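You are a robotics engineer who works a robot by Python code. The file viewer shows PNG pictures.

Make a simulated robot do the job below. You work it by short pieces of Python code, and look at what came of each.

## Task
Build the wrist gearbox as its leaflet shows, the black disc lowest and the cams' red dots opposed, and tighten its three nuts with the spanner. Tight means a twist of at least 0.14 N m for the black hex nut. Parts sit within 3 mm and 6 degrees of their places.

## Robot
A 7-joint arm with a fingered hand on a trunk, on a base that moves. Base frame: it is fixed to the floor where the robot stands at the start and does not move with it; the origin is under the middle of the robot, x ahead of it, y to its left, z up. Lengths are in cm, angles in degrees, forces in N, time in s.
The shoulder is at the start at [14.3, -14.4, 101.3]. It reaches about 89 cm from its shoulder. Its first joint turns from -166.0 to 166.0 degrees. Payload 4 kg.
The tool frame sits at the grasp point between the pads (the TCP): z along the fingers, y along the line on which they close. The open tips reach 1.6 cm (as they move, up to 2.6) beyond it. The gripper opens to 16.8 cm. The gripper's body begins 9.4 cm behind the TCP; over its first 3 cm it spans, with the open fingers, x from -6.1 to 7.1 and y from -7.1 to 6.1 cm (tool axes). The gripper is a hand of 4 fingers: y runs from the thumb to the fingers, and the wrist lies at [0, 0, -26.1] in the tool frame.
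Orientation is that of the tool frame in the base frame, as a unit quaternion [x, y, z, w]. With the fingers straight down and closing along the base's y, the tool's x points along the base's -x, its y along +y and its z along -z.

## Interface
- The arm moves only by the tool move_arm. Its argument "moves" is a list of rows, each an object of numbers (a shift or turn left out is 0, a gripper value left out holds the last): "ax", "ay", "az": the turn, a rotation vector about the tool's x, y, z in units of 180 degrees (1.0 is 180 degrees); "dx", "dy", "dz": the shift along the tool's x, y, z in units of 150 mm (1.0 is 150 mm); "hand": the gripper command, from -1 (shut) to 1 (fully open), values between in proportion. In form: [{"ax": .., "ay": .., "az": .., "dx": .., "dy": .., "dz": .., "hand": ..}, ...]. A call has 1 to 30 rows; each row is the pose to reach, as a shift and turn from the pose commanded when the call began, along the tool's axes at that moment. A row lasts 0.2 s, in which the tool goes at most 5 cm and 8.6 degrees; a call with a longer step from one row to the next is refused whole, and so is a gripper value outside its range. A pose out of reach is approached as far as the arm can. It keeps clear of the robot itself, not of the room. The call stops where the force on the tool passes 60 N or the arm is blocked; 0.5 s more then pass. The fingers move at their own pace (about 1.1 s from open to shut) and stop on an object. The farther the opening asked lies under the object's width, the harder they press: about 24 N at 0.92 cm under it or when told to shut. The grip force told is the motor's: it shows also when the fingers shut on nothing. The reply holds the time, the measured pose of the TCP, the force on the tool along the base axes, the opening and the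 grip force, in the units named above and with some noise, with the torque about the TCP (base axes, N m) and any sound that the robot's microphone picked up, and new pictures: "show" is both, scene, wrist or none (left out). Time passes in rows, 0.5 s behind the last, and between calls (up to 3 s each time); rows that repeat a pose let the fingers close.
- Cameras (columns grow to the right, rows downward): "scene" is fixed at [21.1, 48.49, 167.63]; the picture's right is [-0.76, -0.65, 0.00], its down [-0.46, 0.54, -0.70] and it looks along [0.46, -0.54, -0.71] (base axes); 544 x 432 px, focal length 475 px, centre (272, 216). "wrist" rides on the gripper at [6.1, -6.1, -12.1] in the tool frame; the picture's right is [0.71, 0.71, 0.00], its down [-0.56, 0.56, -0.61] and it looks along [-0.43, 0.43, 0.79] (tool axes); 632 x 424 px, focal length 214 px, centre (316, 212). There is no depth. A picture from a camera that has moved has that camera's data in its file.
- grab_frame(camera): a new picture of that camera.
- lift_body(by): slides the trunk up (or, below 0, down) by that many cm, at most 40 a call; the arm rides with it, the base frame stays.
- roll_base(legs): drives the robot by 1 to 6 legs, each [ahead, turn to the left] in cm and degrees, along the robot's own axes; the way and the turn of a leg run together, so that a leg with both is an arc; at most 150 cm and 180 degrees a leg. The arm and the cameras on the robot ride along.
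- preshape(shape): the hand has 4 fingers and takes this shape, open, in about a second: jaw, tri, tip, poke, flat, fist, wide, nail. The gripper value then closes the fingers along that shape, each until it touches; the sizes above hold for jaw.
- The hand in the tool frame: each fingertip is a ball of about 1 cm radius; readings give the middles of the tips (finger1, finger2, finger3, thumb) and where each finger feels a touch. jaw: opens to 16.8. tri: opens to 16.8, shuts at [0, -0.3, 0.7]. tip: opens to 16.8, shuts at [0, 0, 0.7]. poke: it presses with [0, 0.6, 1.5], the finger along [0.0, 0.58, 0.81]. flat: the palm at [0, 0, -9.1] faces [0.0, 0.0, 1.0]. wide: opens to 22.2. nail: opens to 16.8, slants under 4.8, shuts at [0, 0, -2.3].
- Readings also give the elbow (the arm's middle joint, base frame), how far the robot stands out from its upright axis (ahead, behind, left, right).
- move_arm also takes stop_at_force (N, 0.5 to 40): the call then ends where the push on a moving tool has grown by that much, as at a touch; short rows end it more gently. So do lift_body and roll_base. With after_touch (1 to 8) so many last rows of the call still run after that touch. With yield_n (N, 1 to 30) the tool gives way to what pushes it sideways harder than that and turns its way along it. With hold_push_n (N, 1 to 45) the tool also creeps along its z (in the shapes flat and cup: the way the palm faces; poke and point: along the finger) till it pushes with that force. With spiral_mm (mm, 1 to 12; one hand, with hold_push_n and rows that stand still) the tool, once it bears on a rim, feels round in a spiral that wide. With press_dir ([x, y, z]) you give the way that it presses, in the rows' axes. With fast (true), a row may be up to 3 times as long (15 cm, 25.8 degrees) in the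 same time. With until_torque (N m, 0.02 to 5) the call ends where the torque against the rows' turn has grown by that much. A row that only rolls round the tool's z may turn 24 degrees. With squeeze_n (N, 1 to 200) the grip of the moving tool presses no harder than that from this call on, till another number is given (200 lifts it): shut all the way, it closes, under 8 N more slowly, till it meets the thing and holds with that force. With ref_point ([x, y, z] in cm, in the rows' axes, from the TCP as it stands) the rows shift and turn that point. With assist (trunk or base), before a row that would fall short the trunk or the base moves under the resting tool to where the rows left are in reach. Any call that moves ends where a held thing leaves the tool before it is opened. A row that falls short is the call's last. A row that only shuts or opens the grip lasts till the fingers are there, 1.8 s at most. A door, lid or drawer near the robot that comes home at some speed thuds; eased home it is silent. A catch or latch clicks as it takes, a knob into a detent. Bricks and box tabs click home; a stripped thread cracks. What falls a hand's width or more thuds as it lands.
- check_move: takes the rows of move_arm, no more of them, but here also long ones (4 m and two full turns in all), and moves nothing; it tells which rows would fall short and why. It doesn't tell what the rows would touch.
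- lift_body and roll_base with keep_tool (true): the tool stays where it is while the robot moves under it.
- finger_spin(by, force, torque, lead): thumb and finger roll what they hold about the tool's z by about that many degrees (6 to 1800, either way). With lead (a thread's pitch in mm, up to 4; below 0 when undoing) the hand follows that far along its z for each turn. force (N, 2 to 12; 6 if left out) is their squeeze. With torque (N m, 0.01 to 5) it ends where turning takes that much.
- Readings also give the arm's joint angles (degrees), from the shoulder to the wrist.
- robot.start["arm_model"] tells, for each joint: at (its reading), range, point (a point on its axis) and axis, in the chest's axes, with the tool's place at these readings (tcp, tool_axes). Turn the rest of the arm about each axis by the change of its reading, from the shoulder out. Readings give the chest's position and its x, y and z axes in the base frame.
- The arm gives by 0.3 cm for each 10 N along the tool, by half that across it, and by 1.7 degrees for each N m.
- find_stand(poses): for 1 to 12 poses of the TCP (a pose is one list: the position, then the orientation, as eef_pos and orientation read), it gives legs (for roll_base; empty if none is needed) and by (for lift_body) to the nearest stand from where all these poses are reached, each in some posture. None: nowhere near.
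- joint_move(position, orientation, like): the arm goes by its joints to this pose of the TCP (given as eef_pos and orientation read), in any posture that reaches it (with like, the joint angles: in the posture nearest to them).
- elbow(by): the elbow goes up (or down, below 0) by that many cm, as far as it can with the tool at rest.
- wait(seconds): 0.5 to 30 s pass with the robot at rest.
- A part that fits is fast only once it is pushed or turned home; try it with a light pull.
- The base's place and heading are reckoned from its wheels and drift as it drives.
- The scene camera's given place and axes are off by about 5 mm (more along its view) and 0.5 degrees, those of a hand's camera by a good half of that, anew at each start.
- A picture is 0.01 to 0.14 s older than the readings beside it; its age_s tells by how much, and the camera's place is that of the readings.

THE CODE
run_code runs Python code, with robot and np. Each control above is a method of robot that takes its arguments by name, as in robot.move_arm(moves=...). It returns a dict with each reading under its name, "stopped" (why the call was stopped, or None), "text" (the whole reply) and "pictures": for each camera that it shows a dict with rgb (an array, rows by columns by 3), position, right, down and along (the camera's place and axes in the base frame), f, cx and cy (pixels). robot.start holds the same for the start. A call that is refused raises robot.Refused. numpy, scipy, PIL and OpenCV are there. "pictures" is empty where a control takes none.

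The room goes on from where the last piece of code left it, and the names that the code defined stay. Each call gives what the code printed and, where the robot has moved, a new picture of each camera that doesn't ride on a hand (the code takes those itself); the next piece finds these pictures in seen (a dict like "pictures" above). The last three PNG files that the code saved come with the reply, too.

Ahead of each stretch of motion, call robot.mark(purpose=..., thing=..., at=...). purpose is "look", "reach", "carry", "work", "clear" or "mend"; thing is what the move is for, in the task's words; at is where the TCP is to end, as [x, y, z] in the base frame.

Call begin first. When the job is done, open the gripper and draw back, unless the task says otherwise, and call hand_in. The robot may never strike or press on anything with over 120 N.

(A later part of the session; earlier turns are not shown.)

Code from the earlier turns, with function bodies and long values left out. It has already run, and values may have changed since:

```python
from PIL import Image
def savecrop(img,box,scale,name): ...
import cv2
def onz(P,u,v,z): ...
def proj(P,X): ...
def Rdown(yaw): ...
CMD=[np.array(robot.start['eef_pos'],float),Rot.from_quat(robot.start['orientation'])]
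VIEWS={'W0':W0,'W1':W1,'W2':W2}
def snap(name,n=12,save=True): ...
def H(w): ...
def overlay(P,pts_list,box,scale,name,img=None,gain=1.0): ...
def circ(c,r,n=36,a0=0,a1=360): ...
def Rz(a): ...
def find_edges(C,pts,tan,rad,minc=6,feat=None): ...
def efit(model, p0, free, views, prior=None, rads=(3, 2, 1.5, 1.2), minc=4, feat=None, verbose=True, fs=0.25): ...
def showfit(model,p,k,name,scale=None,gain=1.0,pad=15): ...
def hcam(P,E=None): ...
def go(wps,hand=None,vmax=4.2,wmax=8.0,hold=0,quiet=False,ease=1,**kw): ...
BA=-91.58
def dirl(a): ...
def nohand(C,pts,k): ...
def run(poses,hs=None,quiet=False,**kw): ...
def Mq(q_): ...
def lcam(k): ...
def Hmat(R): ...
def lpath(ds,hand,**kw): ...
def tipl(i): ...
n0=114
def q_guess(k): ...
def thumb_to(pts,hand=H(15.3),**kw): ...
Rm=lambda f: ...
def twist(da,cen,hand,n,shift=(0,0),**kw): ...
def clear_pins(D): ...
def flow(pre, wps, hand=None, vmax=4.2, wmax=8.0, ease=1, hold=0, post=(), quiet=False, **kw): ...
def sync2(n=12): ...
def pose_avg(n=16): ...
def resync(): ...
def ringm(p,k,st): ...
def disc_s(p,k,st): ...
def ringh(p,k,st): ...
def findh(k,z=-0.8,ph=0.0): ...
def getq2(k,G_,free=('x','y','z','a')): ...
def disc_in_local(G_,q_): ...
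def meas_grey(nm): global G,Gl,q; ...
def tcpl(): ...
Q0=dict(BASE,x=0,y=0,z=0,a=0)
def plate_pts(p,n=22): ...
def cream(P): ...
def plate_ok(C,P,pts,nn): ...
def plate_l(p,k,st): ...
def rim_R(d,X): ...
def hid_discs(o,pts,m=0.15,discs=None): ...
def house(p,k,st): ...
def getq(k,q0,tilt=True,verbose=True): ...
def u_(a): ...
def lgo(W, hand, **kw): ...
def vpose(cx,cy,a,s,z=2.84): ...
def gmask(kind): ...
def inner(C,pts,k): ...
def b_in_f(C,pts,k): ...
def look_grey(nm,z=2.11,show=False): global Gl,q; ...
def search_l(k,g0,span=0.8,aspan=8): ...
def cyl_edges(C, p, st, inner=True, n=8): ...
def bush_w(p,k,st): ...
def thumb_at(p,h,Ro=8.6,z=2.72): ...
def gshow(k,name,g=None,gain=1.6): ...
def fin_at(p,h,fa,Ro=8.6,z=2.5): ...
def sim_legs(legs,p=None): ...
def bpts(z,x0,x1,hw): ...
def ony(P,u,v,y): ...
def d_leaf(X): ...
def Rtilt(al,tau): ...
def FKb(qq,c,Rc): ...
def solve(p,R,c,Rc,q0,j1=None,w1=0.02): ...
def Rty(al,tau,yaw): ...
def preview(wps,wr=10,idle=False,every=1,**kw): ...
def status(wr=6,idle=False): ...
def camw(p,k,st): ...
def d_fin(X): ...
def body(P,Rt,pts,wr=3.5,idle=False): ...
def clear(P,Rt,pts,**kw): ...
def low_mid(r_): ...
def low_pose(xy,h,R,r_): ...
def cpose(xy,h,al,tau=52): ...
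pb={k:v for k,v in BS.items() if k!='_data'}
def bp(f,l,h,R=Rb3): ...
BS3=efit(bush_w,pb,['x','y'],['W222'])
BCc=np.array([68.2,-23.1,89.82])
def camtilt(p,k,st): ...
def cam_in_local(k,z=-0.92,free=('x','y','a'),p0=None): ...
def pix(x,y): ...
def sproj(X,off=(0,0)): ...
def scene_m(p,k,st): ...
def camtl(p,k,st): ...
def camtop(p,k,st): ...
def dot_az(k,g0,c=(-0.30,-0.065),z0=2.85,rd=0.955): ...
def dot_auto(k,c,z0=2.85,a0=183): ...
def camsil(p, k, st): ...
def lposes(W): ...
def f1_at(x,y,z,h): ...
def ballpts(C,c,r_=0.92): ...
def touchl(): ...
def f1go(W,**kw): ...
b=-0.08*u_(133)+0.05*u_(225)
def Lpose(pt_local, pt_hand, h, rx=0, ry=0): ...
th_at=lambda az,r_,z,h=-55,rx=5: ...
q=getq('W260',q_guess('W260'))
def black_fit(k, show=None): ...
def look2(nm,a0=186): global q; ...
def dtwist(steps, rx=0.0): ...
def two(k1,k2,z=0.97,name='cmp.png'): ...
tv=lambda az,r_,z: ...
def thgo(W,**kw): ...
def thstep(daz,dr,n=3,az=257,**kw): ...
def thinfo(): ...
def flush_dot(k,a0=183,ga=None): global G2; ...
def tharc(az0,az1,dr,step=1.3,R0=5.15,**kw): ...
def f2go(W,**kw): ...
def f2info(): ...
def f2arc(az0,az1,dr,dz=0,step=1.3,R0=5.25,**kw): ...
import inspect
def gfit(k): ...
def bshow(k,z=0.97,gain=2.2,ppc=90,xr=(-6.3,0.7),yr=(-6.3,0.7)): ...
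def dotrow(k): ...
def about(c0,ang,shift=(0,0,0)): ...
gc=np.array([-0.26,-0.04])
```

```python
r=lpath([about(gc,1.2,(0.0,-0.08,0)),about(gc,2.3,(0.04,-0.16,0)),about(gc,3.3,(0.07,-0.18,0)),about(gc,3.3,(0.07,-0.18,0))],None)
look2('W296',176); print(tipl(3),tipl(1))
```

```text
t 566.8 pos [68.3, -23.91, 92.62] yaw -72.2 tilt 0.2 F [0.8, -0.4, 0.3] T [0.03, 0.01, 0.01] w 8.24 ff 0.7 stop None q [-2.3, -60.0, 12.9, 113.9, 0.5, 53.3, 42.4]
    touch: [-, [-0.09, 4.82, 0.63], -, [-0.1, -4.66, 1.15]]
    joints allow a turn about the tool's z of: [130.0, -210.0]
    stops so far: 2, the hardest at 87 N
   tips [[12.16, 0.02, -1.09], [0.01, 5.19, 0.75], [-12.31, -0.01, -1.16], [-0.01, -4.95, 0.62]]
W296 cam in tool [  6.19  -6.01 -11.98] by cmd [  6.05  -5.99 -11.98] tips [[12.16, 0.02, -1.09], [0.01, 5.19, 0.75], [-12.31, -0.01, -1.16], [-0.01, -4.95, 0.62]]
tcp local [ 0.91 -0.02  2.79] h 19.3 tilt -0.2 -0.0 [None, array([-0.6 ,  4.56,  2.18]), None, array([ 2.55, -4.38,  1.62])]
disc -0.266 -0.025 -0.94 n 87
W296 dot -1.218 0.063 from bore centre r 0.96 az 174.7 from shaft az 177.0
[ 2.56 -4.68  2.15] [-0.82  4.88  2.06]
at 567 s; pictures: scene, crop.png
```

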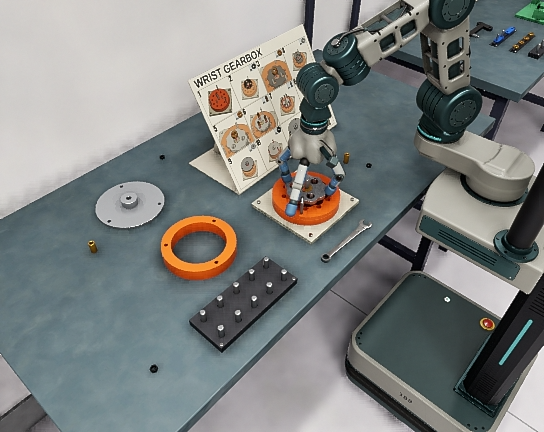

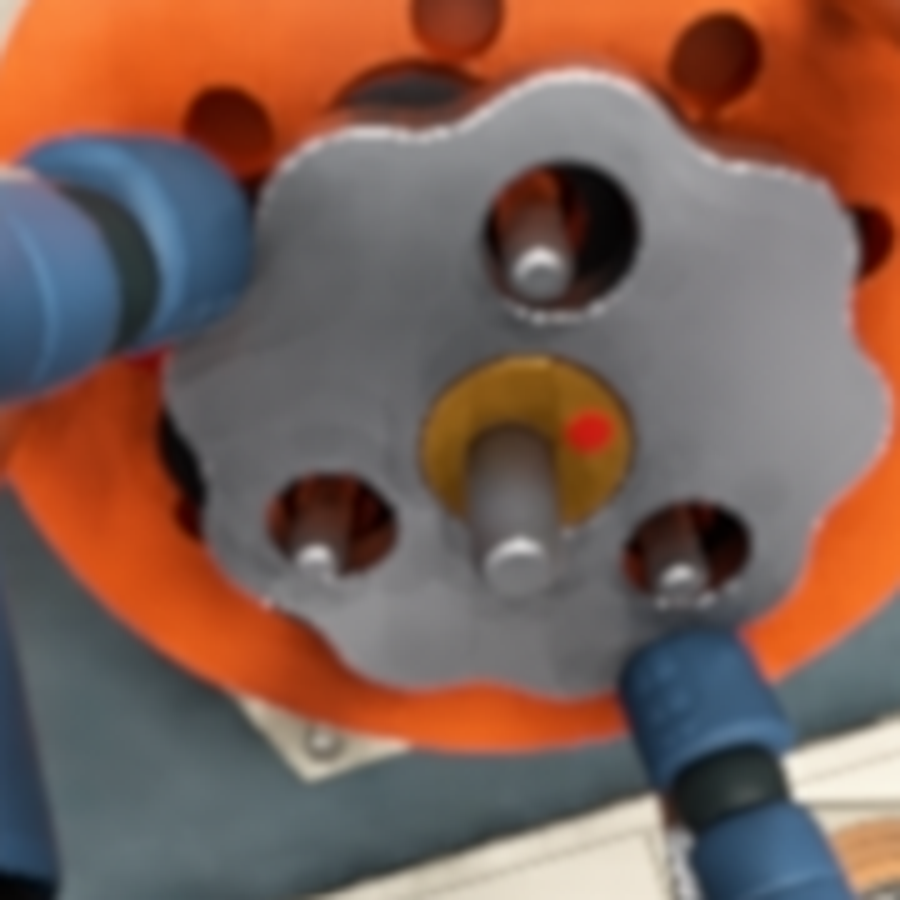

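```python
r=lpath([about(gc,0.8,(0.0,-0.06,0.02)),about(gc,1.7,(0.0,-0.1,0.03)),about(gc,1.7,(0.0,-0.1,0.03))],None)
look2('W297',176); print(tipl(3),tipl(1)); pb_=black_fit('W297')
```

```text
t 567.7 pos [68.29, -23.95, 92.63] yaw -70.4 tilt 0.3 F [1.6, 0.7, 1.1] T [0.02, -0.05, -0.02] w 8.24 ff 0.4 stop None q [-2.2, -60.0, 13.0, 113.7, 0.4, 53.5, 40.7]
    touch: [-, [-0.08, 4.83, 0.7], -, [-0.11, -4.53, 0.99]]
    joints allow a turn about the tool's z of: [140.0, -210.0]
    stops so far: 2, the hardest at 87 N
   tips [[12.16, 0.02, -1.09], [0.03, 5.31, 0.72], [-12.31, -0.01, -1.16], [0.07, -4.9, 0.62]]
W297 cam in tool [  6.35  -6.09 -11.91] by cmd [  6.15  -6.03 -11.9 ] tips [[12.16, 0.02, -1.09], [0.03, 5.31, 0.72], [-12.31, -0.01, -1.16], [0.07, -4.9, 0.62]]
tcp local [ 0.97 -0.04  2.8 ] h 21.1 tilt -0.1 0.0 [None, array([-0.69,  4.5 ,  2.11]), None, array([ 2.7 , -4.22,  1.81])]
disc -0.256 -0.053 -0.10 n 87
W297 dot -1.195 0.029 from bore centre r 0.94 az 175.0 from shaft az 178.6
[ 2.67 -4.63  2.17] [-0.97  4.91  2.09]
x=0.311(0.014) y=0.008(0.013) a=-2.335(0.451) | n [10] rms 0.23
at 568 s; pictures: scene, crop.png
```

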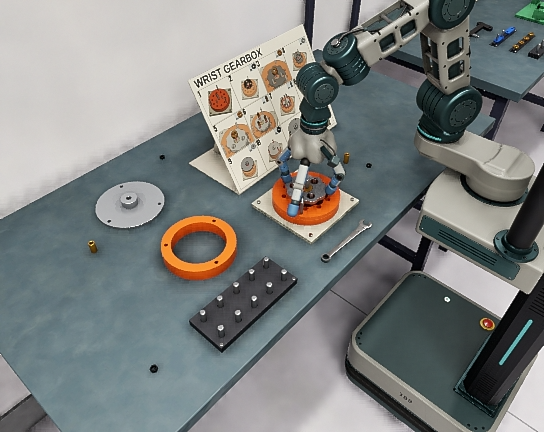

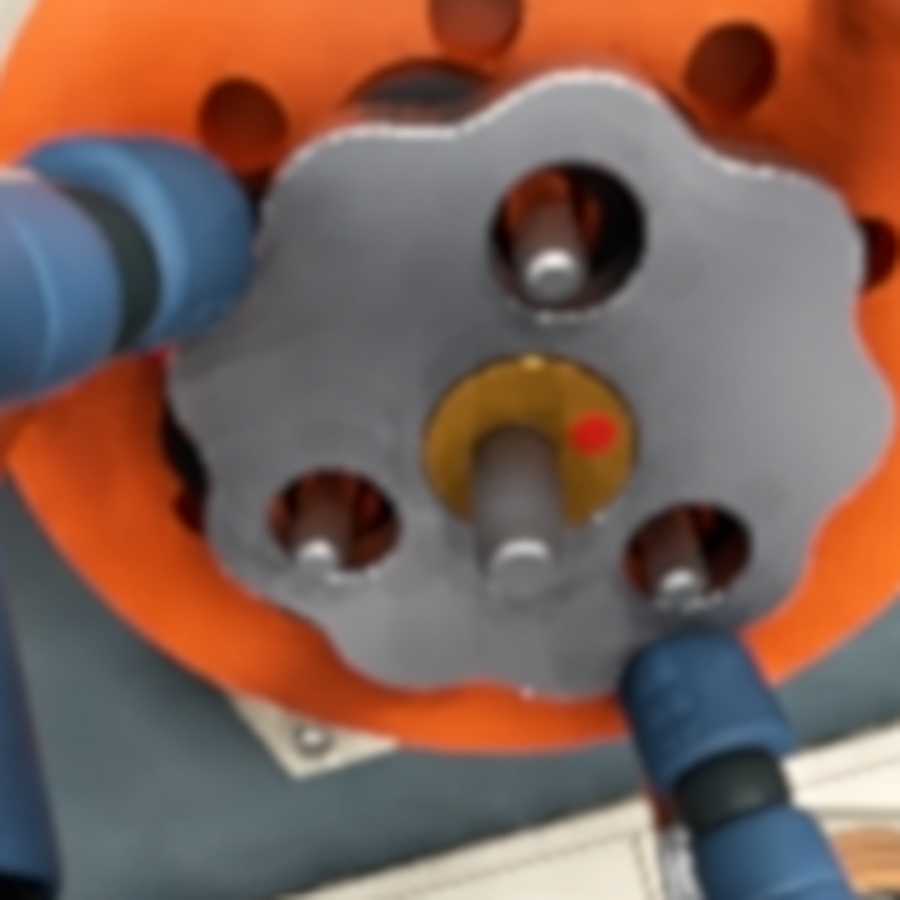

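```python
c=tcpl()
robot.mark(purpose='clear',thing='grey disc',at=list(map(float,CMD[0]+[0,0,3.5])))
r=lpath([(-0.05,0.1,0,0),(-0.1,0.12,0.05,0),(-0.15,0.12,0.6,0.5),(-0.3,0.1,1.8,2),(-0.5,0.1,3.2,4),(-0.6,0.1,3.8,5)],[H(9.0),H(9.5),H(9.6),H(9.6),H(9.6),H(9.6)],squeeze_n=200)
look2('W298',176); pb_=black_fit('W298','bf.png')
```

```text
t 569.7 pos [68.4, -23.29, 96.54] yaw -65.3 tilt 0.1 F [0.6, -0.2, 0.0] T [0.0, 0.01, 0.0] w 9.6 ff 0.2 stop None q [-3.0, -59.1, 9.9, 109.4, 0.1, 60.7, 35.7]
    joints allow a turn about the tool's z of: [140.0, -210.0]
    stops so far: 2, the hardest at 87 N
   tips [[12.41, 0.03, -1.33], [-0.03, 5.8, 0.71], [-12.43, 0.01, -1.25], [0.0, -5.7, 0.72]]
W298 cam in tool [  6.15  -6.13 -11.89] by cmd [  5.94  -6.06 -12.02] tips [[12.41, 0.03, -1.33], [-0.03, 5.8, 0.71], [-12.43, 0.01, -1.25], [0.0, -5.7, 0.72]]
tcp local [0.37 0.03 6.59] h 26.2 tilt -0.0 -0.1 []
disc -0.272 -0.063 -0.14 n 91
W298 dot -1.211 0.028 from bore centre r 0.94 az 174.5 from shaft az 178.7
x=0.228(0.013) y=-0.100(0.009) a=1.545(0.361) | n [18] rms 0.20
at 570 s; pictures: scene, crop.png, bf.png
```

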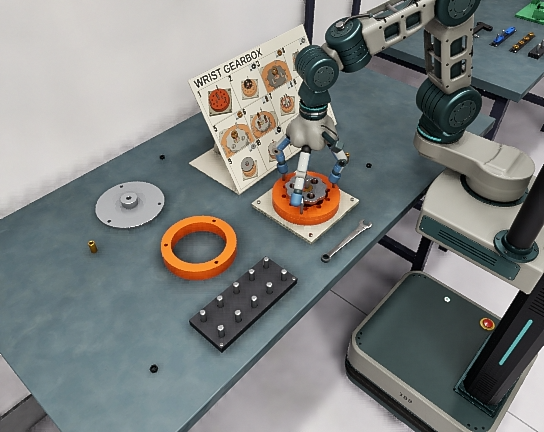

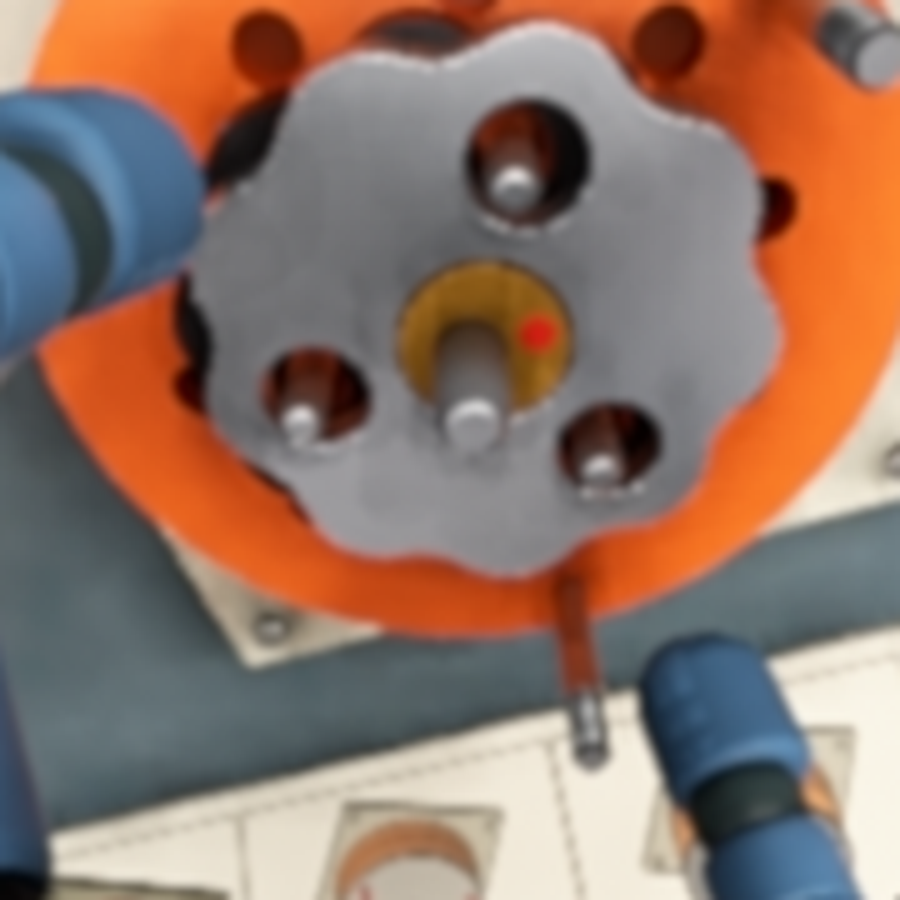

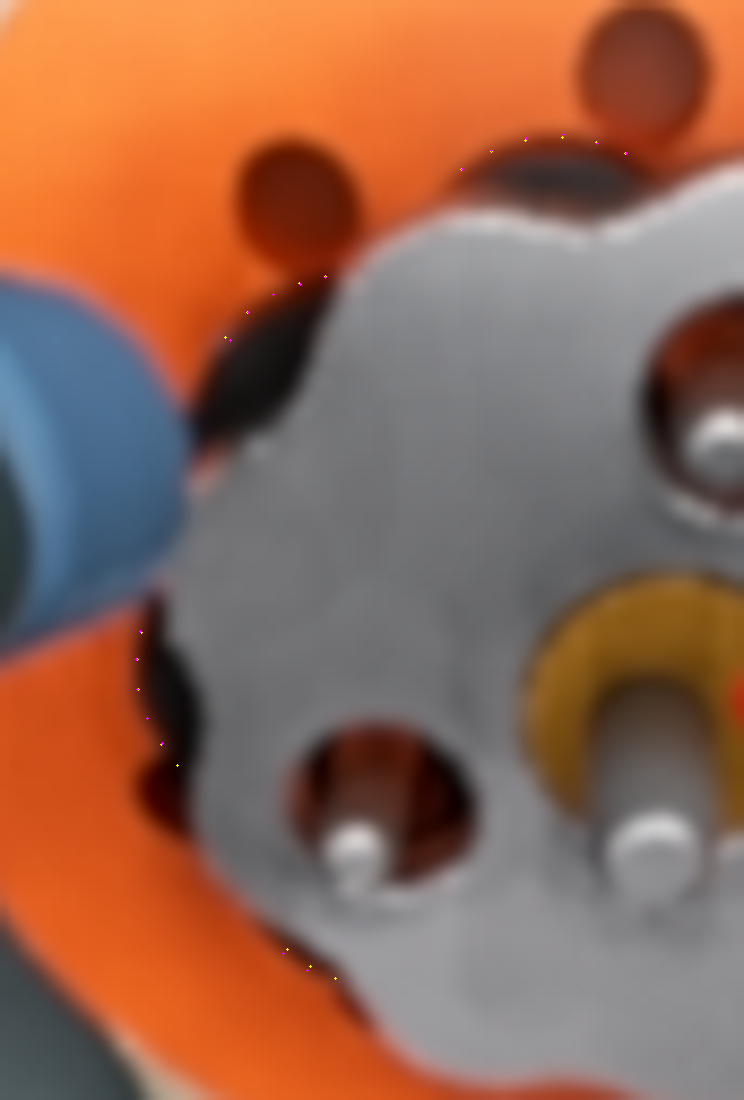

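```python
robot.mark(purpose='reach',thing='bush',at=[70.25,-43.8,88.3])
R1=Rdown(-58)
wps=[(np.array([68.6,-25.5,98.4]),Rdown(-64)),(np.array([70.2,-41.8,97.4]),R1),(np.array([70.25,-43.8,92.3]),R1)]
r=flow([],wps,hand=lambda i,n:H(9.6) if i<1 else H(3.0))
P=snap('W299',12)
print({k:v for k,v in pb.items() if k!='_data'} if isinstance(pb,dict) else pb, BS3 if not isinstance(BS3,dict) else {k:v for k,v in BS3.items() if k!='_data'})
```

```text
t 571.6 pos [70.24, -43.96, 92.22] yaw -57.9 tilt 0.3 F [0.2, 0.0, -1.5] T [-0.01, -0.01, 0.01] w 2.9 ff 0.0 stop None q [20.5, -60.8, -2.8, 134.5, -0.1, 48.5, 6.6]
    joints allow a turn about the tool's z of: [200.0, -180.0]
    stops so far: 2, the hardest at 87 N
W299 cam in tool [  6.15  -6.08 -11.89] by cmd [  6.01  -6.13 -11.84] tips [[12.41, 0.03, -1.33], [-0.04, 2.48, 0.74], [-12.43, 0.01, -1.25], [0.02, -2.48, 0.73]]
{'x': np.float64(98.14338423198382), 'y': np.float64(-69.88527009338884), 'z': 88.62, 'r': 0.66, 'ri': 0.39, 'h': 2.67} {'x': np.float64(98.13435141548386), 'y': np.float64(-69.86739215537152), 'z': 88.62, 'r': 0.66, 'ri': 0.39, 'h': 2.67}
at 572 s; pictures: scene, wrist.png
```

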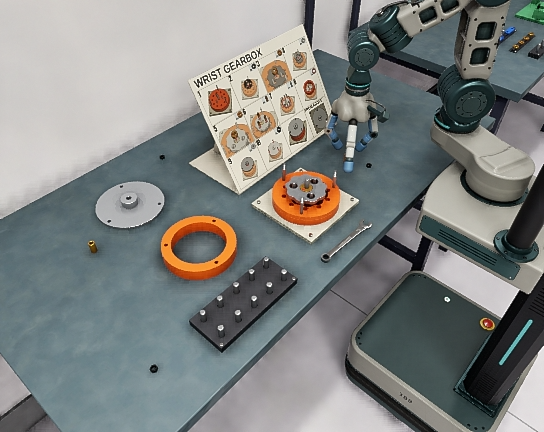

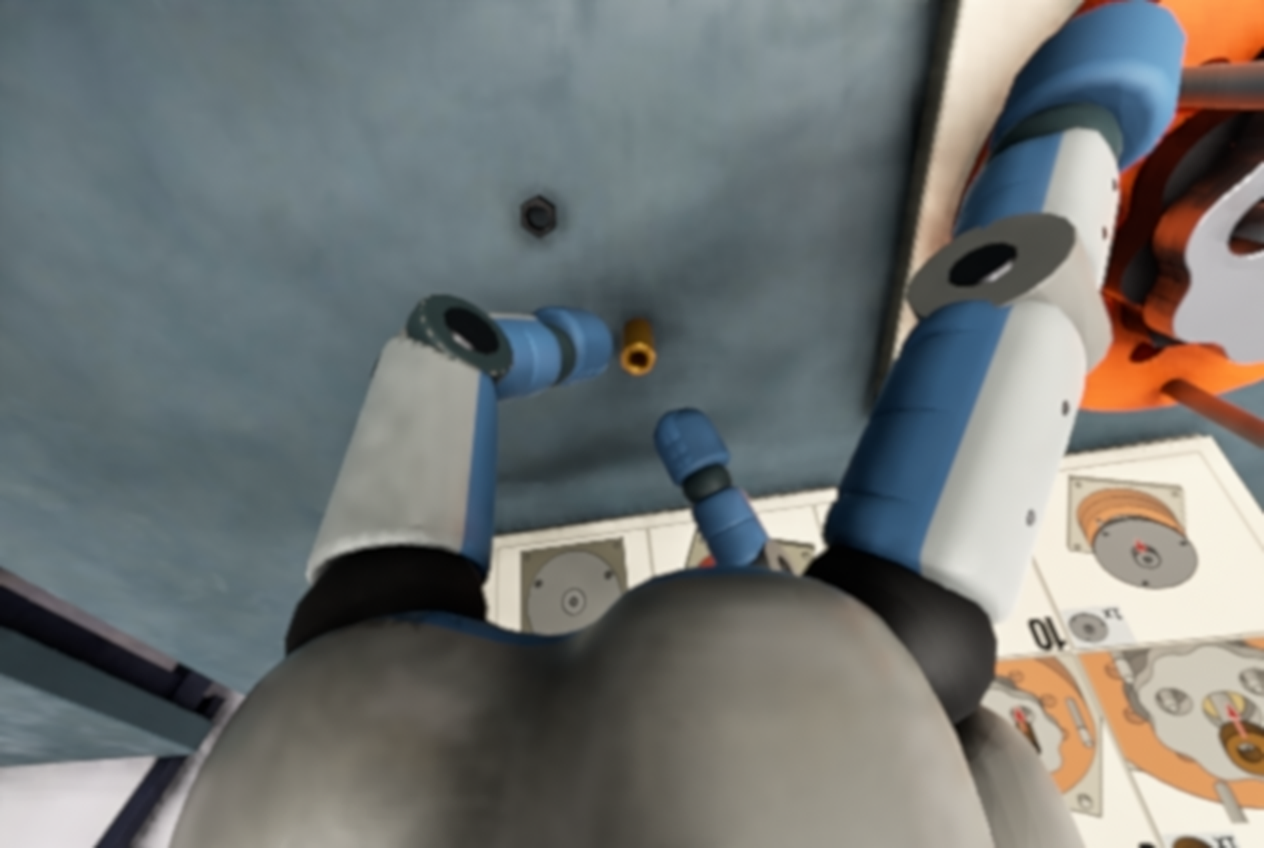

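```python
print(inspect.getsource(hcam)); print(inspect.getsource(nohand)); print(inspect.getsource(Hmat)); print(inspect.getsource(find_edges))
def cyl_h(p,k,st):
    C=hcam(VIEWS[k]); pts,tan,s2=cyl_edges(C,p,None if st is None else st[0],inner=p.get('ri',0)>0)
    ok=nohand(C,pts,k) if st is None else st[1]
    return C,pts,tan,ok,(s2,ok)
C=hcam(VIEWS['W299']); zt=88.62-CMD[0][2]
x0=onz(C,np.array([637/2,360/2]),zt); print(x0)
b=efit(cyl_h,dict(x=x0[0],y=x0[1],z=zt,r=0.66,ri=0.39,h=2.67),['x','y'],['W299'],rads=(2,1.5,1.2))
showfit(cyl_h,b,'W299','fit.png')
print(CMD[0]+Hmat(CMD[1])@np.array([b['x'],b['y'],b['z']]))
n0=onz(C,np.array([538/2,217/2]),85.95+0.65-CMD[0][2]); print('nut2',CMD[0]+Hmat(CMD[1])@n0)
```

```text
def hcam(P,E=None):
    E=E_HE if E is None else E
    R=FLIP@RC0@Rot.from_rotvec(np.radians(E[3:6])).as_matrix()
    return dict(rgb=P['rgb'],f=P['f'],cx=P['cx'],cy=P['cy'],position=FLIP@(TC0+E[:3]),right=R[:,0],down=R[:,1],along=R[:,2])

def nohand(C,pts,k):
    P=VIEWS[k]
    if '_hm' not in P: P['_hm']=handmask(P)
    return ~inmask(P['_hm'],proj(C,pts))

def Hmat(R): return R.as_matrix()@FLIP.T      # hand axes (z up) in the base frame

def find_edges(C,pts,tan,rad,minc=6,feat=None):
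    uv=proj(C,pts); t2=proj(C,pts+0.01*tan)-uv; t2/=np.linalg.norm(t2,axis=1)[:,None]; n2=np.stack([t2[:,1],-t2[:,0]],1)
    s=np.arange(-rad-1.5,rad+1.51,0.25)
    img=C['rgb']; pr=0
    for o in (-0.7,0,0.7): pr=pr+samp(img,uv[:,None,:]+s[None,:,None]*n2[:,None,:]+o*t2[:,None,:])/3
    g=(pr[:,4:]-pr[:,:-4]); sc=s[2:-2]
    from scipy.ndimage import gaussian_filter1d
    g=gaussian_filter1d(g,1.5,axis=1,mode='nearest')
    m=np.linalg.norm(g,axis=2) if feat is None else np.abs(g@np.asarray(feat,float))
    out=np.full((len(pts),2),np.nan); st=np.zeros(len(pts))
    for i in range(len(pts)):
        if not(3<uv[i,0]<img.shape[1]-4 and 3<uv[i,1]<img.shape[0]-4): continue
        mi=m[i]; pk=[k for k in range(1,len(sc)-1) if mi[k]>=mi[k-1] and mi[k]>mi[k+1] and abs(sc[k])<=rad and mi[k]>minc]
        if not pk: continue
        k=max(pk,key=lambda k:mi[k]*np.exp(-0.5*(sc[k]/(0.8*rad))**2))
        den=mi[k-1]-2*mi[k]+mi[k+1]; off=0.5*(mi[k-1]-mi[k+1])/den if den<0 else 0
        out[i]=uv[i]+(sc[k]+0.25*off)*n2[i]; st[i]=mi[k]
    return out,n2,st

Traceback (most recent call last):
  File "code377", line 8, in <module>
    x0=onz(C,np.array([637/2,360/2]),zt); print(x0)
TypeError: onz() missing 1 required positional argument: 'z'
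at 572 s; pictures: none, as the robot has not moved
```

```python
x0=onz(C,637/2,360/2,zt); print(x0)
b=efit(cyl_h,dict(x=x0[0],y=x0[1],z=zt,r=0.66,ri=0.39,h=2.67),['x','y'],['W299'],rads=(2,1.5,1.2))
showfit(cyl_h,b,'W299','fit.png')
print(CMD[0]+Hmat(CMD[1])@np.array([b['x'],b['y'],b['z']]))
n0=onz(C,538/2,217/2,85.95+0.65-CMD[0][2]); print('nut2',CMD[0]+Hmat(CMD[1])@n0)
```

```text
[ 0.03  0.38 -3.68]
x=-0.018(0.008) y=0.369(0.008) | n [54] rms 0.29
[ 70.55 -43.59  88.62]
nut2 [ 64.77 -46.2   86.6 ]
at 572 s; pictures: fit.png
```

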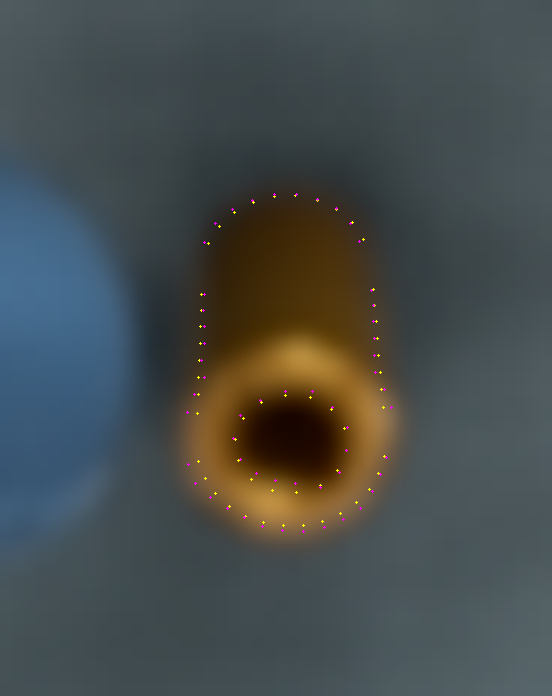

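```python
pg=CMD[0]+Hmat(CMD[1])@np.array([b['x'],b['y'],0]); pg[2]=88.52
r=go([(pg+[0,0,2.0],CMD[1]),(pg,CMD[1])],hand=None,vmax=1.9)
P=snap('W300',12,save=False); zt=88.62-CMD[0][2]
b=efit(cyl_h,dict(x=0,y=0,z=zt,r=0.66,ri=0.39,h=2.67),['x','y'],['W300'],rads=(3,2,1.5,1.2))
b2=efit(cyl_h,dict(b),['x','y','z'],['W300'],rads=(1.5,1.2))
showfit(cyl_h,b,'W300','fit.png',pad=30)
```

```text
t 572.9 pos [70.55, -43.61, 88.29] yaw -57.9 tilt 0.3 F [-0.2, 0.0, -0.6] T [0.01, -0.03, -0.03] w 2.9 ff 0.0 stop None q [19.8, -59.9, 3.6, 136.6, 0.0, 40.1, 6.5]
    joints allow a turn about the tool's z of: [170.0, -180.0]
    stops so far: 2, the hardest at 87 N
W300 cam in tool [  6.17  -6.15 -12.06] by cmd [  6.14  -6.12 -11.86] tips [[12.41, 0.03, -1.33], [-0.04, 2.48, 0.74], [-12.43, 0.01, -1.25], [0.02, -2.48, 0.73]]
x=-0.006(0.008) y=-0.019(0.010) | n [49] rms 0.37
x=-0.171(0.029) y=-0.225(0.031) z=0.492(0.062) | n [44] rms 0.30
at 573 s; pictures: scene, fit.png
```

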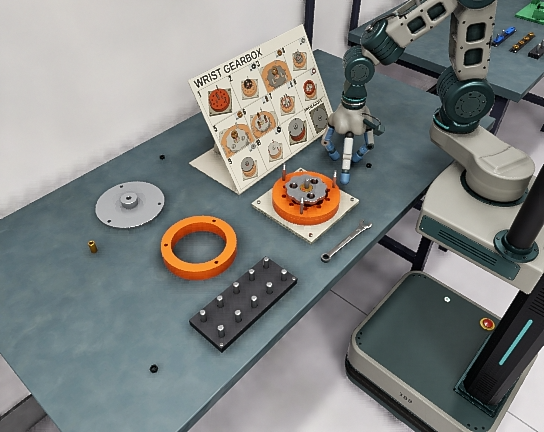

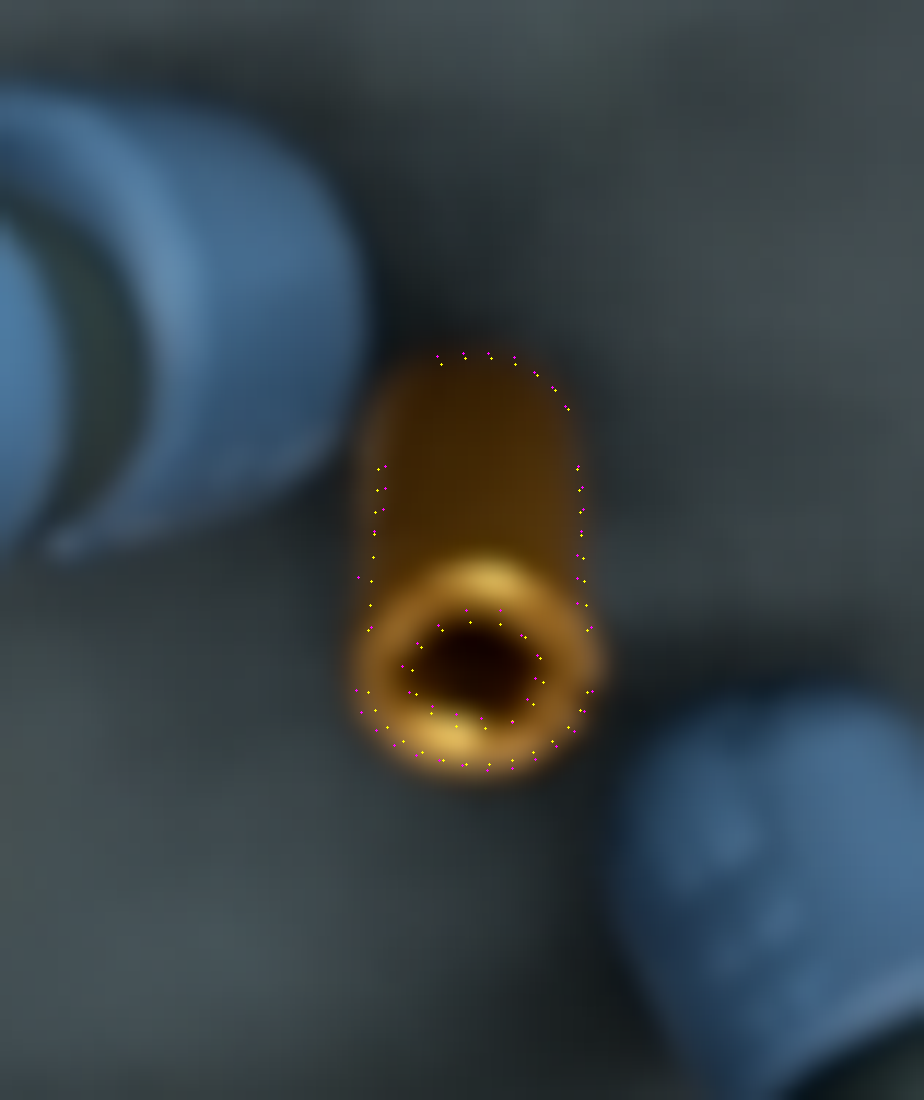

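```python
pg=CMD[0]+Hmat(CMD[1])@np.array([-0.06,-0.08,0.08])
r=run([(pg,CMD[1])]*3,[H(2.0),-1,-1],squeeze_n=8)
P=snap('W301',12,save=False); zt=88.62-CMD[0][2]+0.12
b=efit(cyl_h,dict(x=0,y=0,z=zt,r=0.66,ri=0.39,h=2.67),['x','y'],['W301'],rads=(3,2,1.5,1.2))
showfit(cyl_h,b,'W301','fit.png',pad=30)
```

```text
t 574.7 pos [70.43, -43.71, 88.51] yaw -57.9 tilt 0.2 F [-0.2, 0.4, -0.2] T [-0.03, 0.0, -0.02] w 1.05 ff 8.2 stop None q [19.7, -60.1, 3.2, 136.6, 0.0, 40.4, 6.7]
    mean force: [0.31, 0.01, -0.18]
    touch: [-, [-0.03, 0.7, 0.65], -, [-0.03, -0.55, 0.57]]
    joints allow a turn about the tool's z of: [170.0, -180.0]
    stops so far: 2, the hardest at 87 N
   tips [[11.14, 0.0, -0.31], [0.0, 1.36, 0.62], [-11.14, -0.02, -0.26], [0.07, -1.31, 0.61]]
W301 cam in tool [  6.24  -5.88 -11.98] by cmd [  6.12  -5.94 -11.91] tips [[11.14, 0.0, -0.31], [0.0, 1.36, 0.62], [-11.14, -0.02, -0.26], [0.07, -1.31, 0.61]]
x=0.053(0.010) y=0.191(0.011) | n [26] rms 0.33
at 575 s; pictures: scene, fit.png
```

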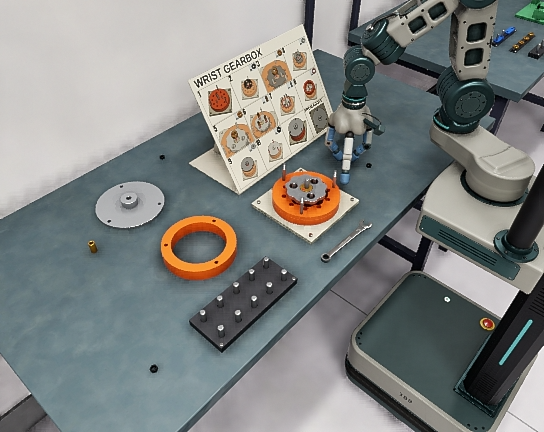

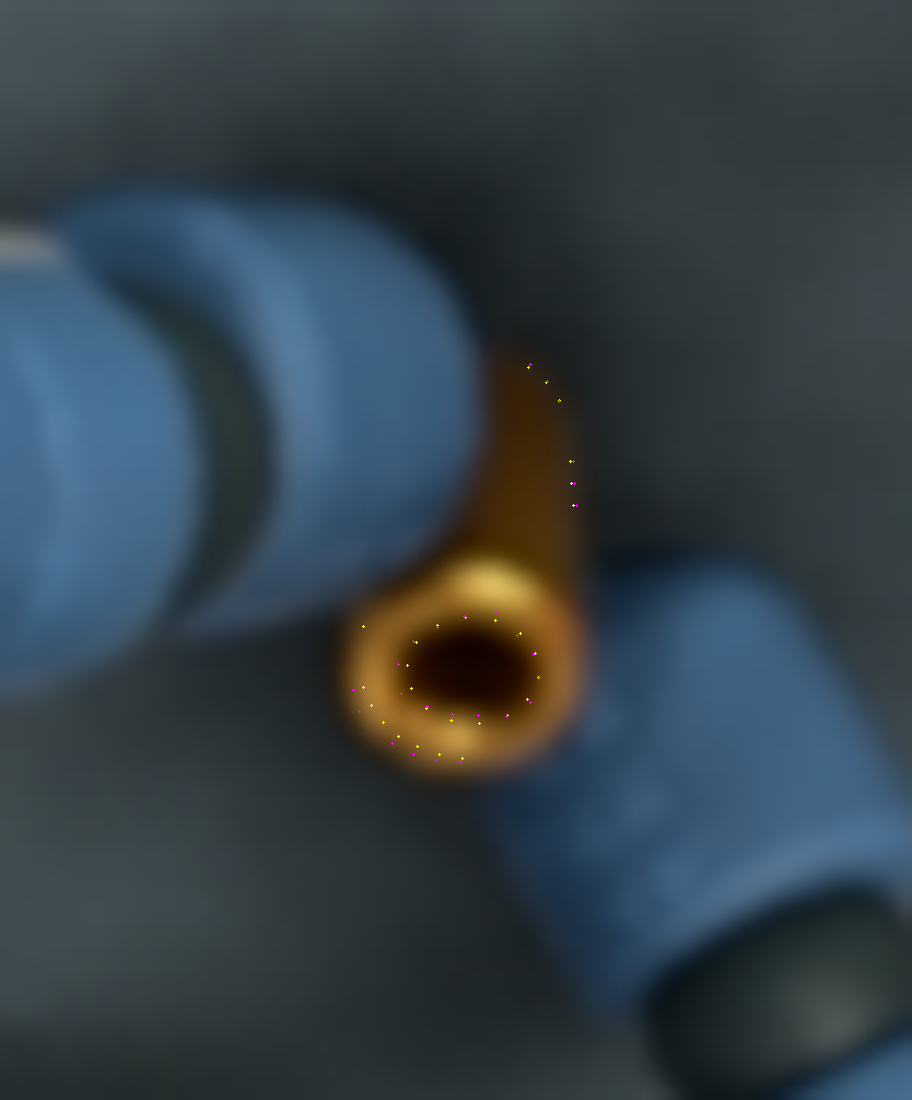

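```python
def l2b(X): return BCc+Rz(BA)@np.asarray(X,float)
PINS={0:3.1*u_(0),120:3.1*u_(120),240:3.1*u_(240)}
ph=l2b(PINS[240]+[0,0,2.55+1.0+2.45]); print(ph)
robot.mark(purpose='carry',thing='bush',at=list(map(float,ph-[0,0,2.0])))
R1=Rdown(-60); p0=CMD[0].copy()
pre=[(p0+[0,0,0.7],CMD[1]),(p0+[0,0,2.0],CMD[1])]
wps=[(np.array([70.3,-42.5,97.0]),CMD[1]),(np.array([69.3,-38,98.4]),R1),(np.array([ph[0]+0.2,ph[1]-1.2,98.3]),R1),(ph,R1)]
r=flow(pre,wps,hand=-1)
def lookb(nm,bz,r_=0.66,ri=0.39,h=2.67,x0=(0,0),png=True):
    global q,BH
    P=snap(nm,16,save=False); q=getq(nm,q_guess(nm),verbose=False)
    BH=efit(cyl_h,dict(x=x0[0],y=x0[1],z=bz,r=r_,ri=ri,h=h),['x','y'],[nm],rads=(3,2,1.5,1.2))
    bot=Mq(q).T@(np.array([BH['x'],BH['y'],BH['z']-h])-[q['x'],q['y'],q['z']])
    print('tcp local',tcpl().round(3),'h %.1f'%-q['a'],'tilt %.1f %.1f'%(q['tx'],q['ty']),'bottom local',bot.round(3))
    if png: savecrop(P['rgb'],(266,120,366,220),9,'crop.png')
    return bot
bot=lookb('W302',0.25)
print(bot[:2]-PINS[240][:2])
```

```text
[ 65.56 -21.48  95.82]
t 577.5 pos [65.57, -21.53, 95.82] yaw -59.9 tilt 0.1 F [0.0, 0.4, -1.0] T [0.01, 0.01, -0.01] w 1.05 ff 8.4 stop None q [-5.5, -61.3, 9.8, 111.1, -0.3, 59.0, 35.5]
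    touch: [-, [0.06, 0.73, 0.55], -, [0.1, -0.56, 0.59]]
    joints allow a turn about the tool's z of: [140.0, -210.0]
    stops so far: 2, the hardest at 87 N
W302 cam in tool [  6.22  -6.15 -11.98] by cmd [  6.13  -6.17 -12.  ] tips [[9.86, 0.03, 0.46], [0.0, 1.36, 0.62], [-9.78, 0.01, 0.57], [0.07, -1.31, 0.61]]
x=0.048(0.009) y=0.126(0.010) | n [29] rms 0.29
tcp local [-1.34 -2.85  5.98] h 31.5 tilt -0.0 -0.1 bottom local [-1.37 -2.72  3.56]
[ 0.18 -0.04]
at 578 s; pictures: scene, crop.png
```

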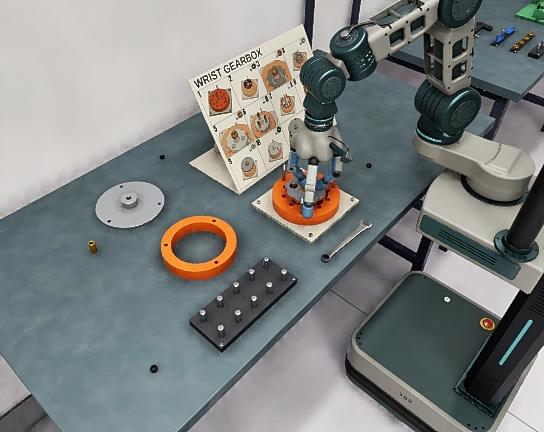

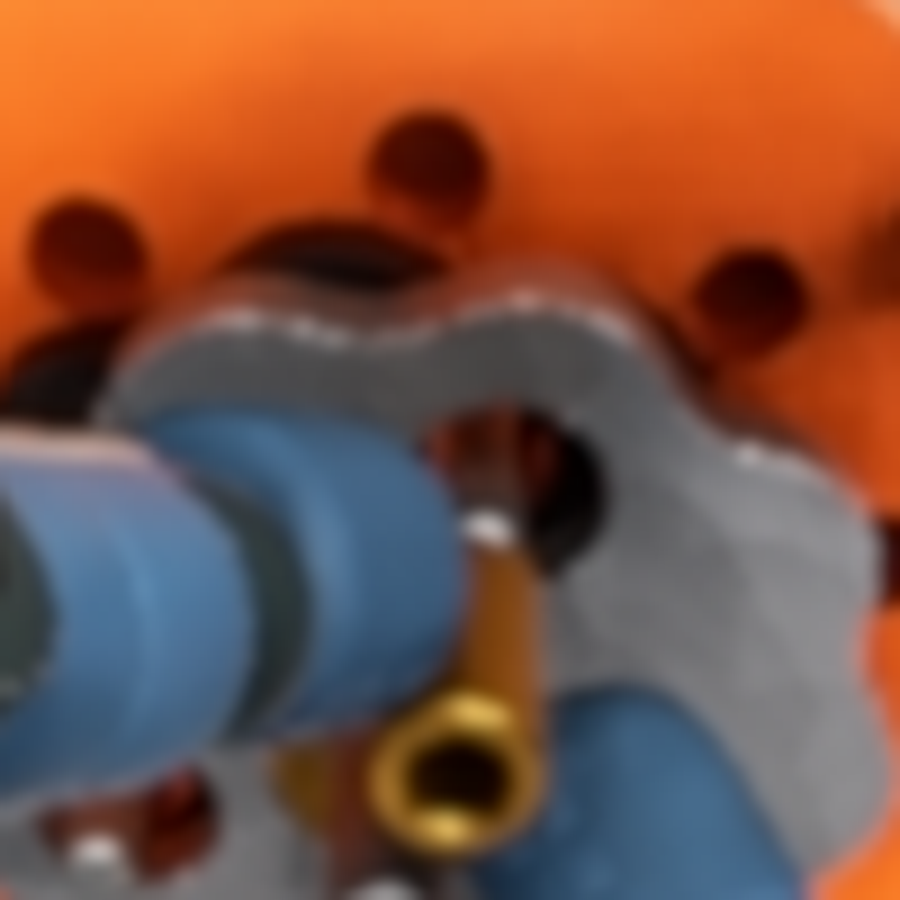

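```python
print({k:(round(float(v),3) if np.isscalar(v) else None) for k,v in Q0.items()})
bt=efit(cyl_h,dict(BH,tx=0,ty=0),['x','y','tx','ty'],['W302'],rads=(2,1.5,1.2),prior=dict(tx=(0,3),ty=(0,3)))
showfit(cyl_h,bt,'W302','fit.png',pad=20)
C=lcam('W302'); uv=[proj(C,circ((PINS[240][0],PINS[240][1],2.55),0.35,24)[0])]
overlay(C,uv,(300,160,345,205),20,'ov.png')
```

```text
{'R': 5.5, 'rh': 0.565, 'Ro': 8.26, 'sc': 1.0, 'tx': 0.0, 'ty': 0.0, 'x': 0.0, 'y': 0.0, 'z': 0.0, 'a': 0.0}
x=0.032(0.010) y=0.118(0.011) tx=0.761(0.626) ty=-1.138(0.445) | n [30] rms 0.27
at 578 s; pictures: fit.png, ov.png
```

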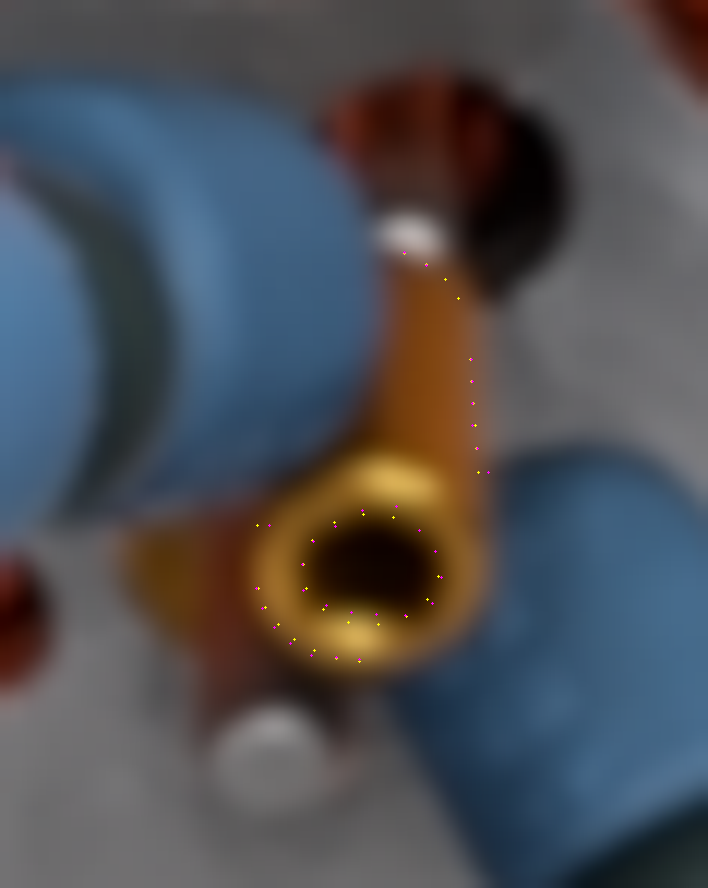

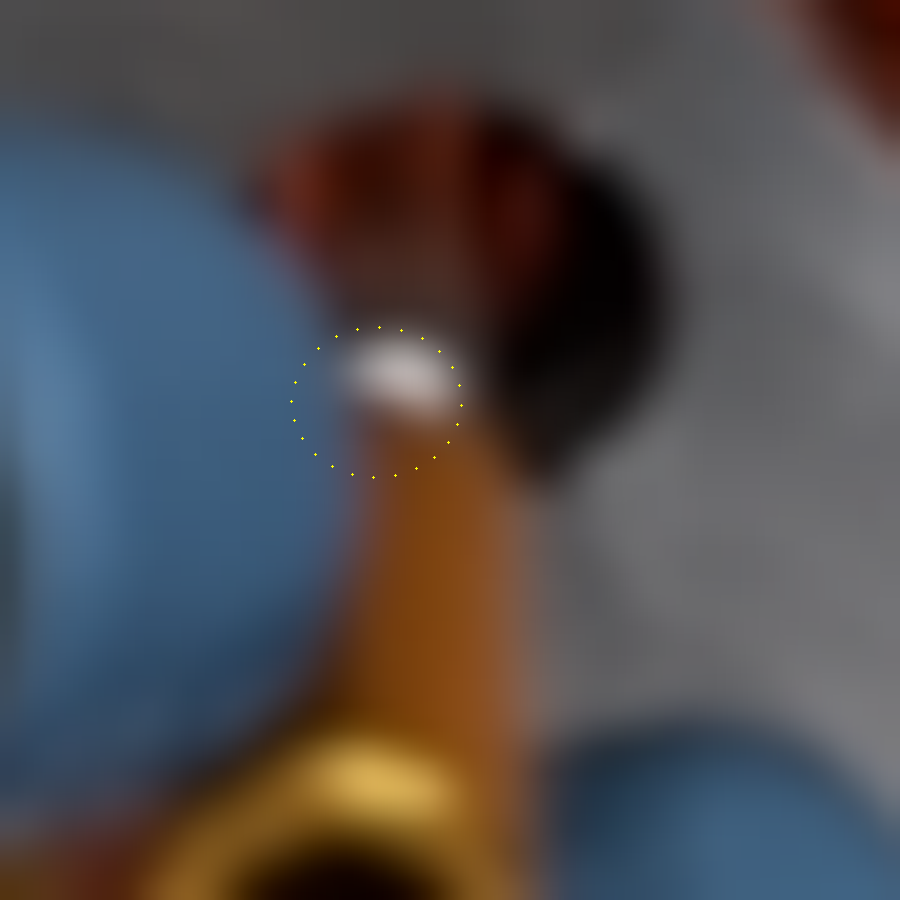

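```python
r=lpath([(-0.19,0.02,-0.4),(-0.19,0.02,-0.8),(-0.19,0.02,-0.8)],-1,quiet=True)
bot=lookb('W303',0.25); print(bot[:2]-PINS[240][:2])
```

```text
W303 cam in tool [  6.26  -5.99 -12.1 ] by cmd [  6.26  -6.02 -12.1 ] tips [[9.86, 0.03, 0.46], [0.0, 1.36, 0.62], [-9.78, 0.01, 0.57], [0.07, -1.31, 0.61]]
x=-0.042(0.009) y=0.132(0.010) | n [26] rms 0.30
tcp local [-1.63 -2.87  5.18] h 31.6 tilt -0.0 -0.2 bottom local [-1.74 -2.79  2.76]
[-0.19 -0.1 ]
at 578 s; pictures: scene, crop.png
```

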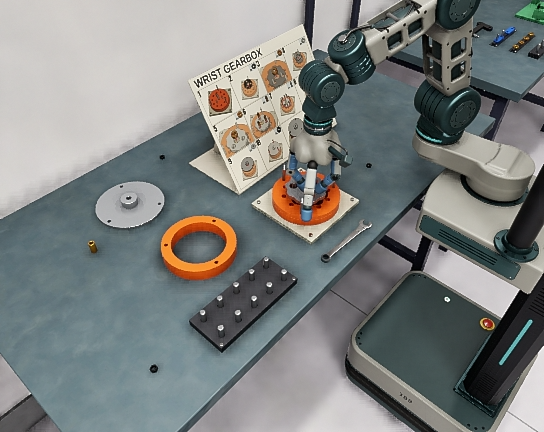

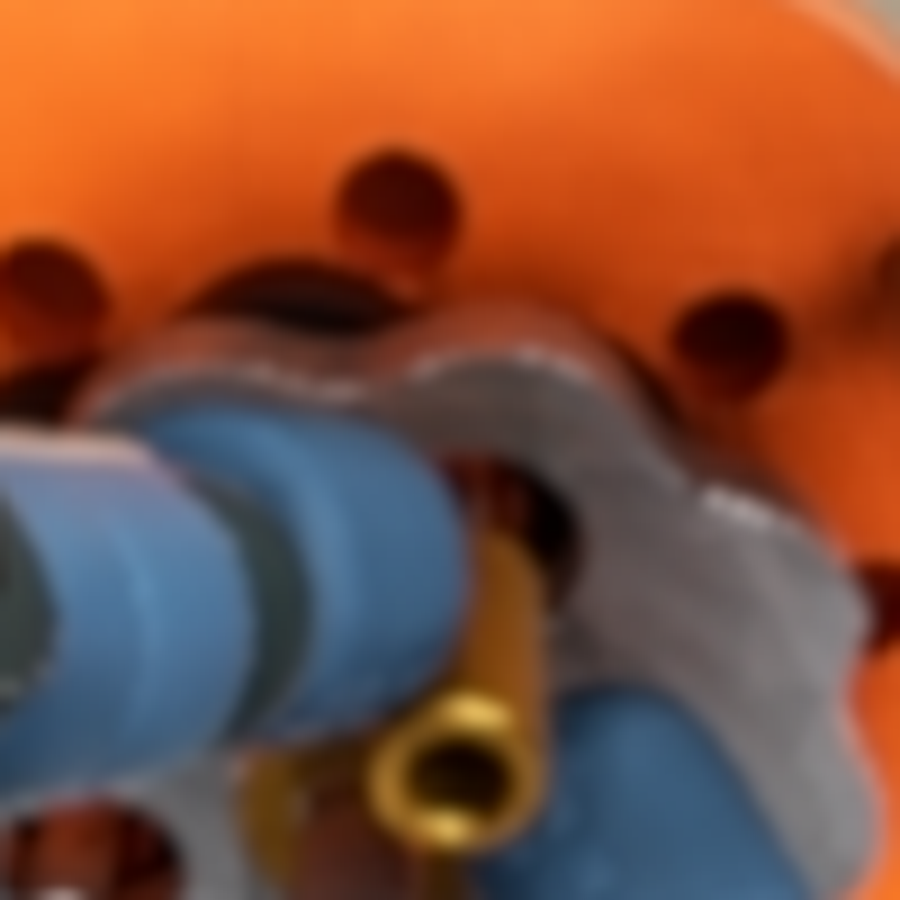

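```python
def top_m(p,k,st):
    C=hcam(VIEWS[k]); c=(p['x'],p['y'],p['z']); o=circ(c,p['r'],30,335,475); i_=circ(c,p['ri'],24); o2=circ(c,p['r'],12,115,150); o3=circ(c,p['r'],8,295,335)
    pts=np.vstack([o[0],o2[0],o3[0],i_[0]]); tan=np.vstack([o[1],o2[1],o3[1],i_[1]])
    return C,pts,tan,np.ones(len(pts),bool),1
for k in ('W300','W301','W302','W303'):
    t_=efit(top_m,dict(x=0.03,y=0.12 if k!='W300' else -0.1,z=0.25,r=0.68,ri=0.39),['x','y','r','ri'],[k],rads=(2,1.5,1.2),feat=[0.7,0.3,-0.7])
showfit(top_m,t_,'W303','fit.png',pad=12)
ims=[cv2.resize(np.clip(VIEWS[k]['rgb'][170:220,298:338],0,255).astype(np.uint8),None,fx=12,fy=12,interpolation=cv2.INTER_CUBIC) for k in ('W301','W302','W303')]
Image.fromarray(np.hstack(ims)).save('cmp.png')
```

```text
x=-0.094(0.005) y=-0.136(0.006) r=0.717(0.005) ri=0.350(0.006) | n [74] rms 0.19
x=0.037(0.005) y=0.121(0.005) r=0.689(0.004) ri=0.359(0.006) | n [74] rms 0.19
x=0.040(0.005) y=0.128(0.005) r=0.681(0.004) ri=0.358(0.006) | n [74] rms 0.18
x=0.037(0.006) y=0.125(0.006) r=0.683(0.004) ri=0.363(0.006) | n [74] rms 0.20
at 578 s; pictures: fit.png, cmp.png
```

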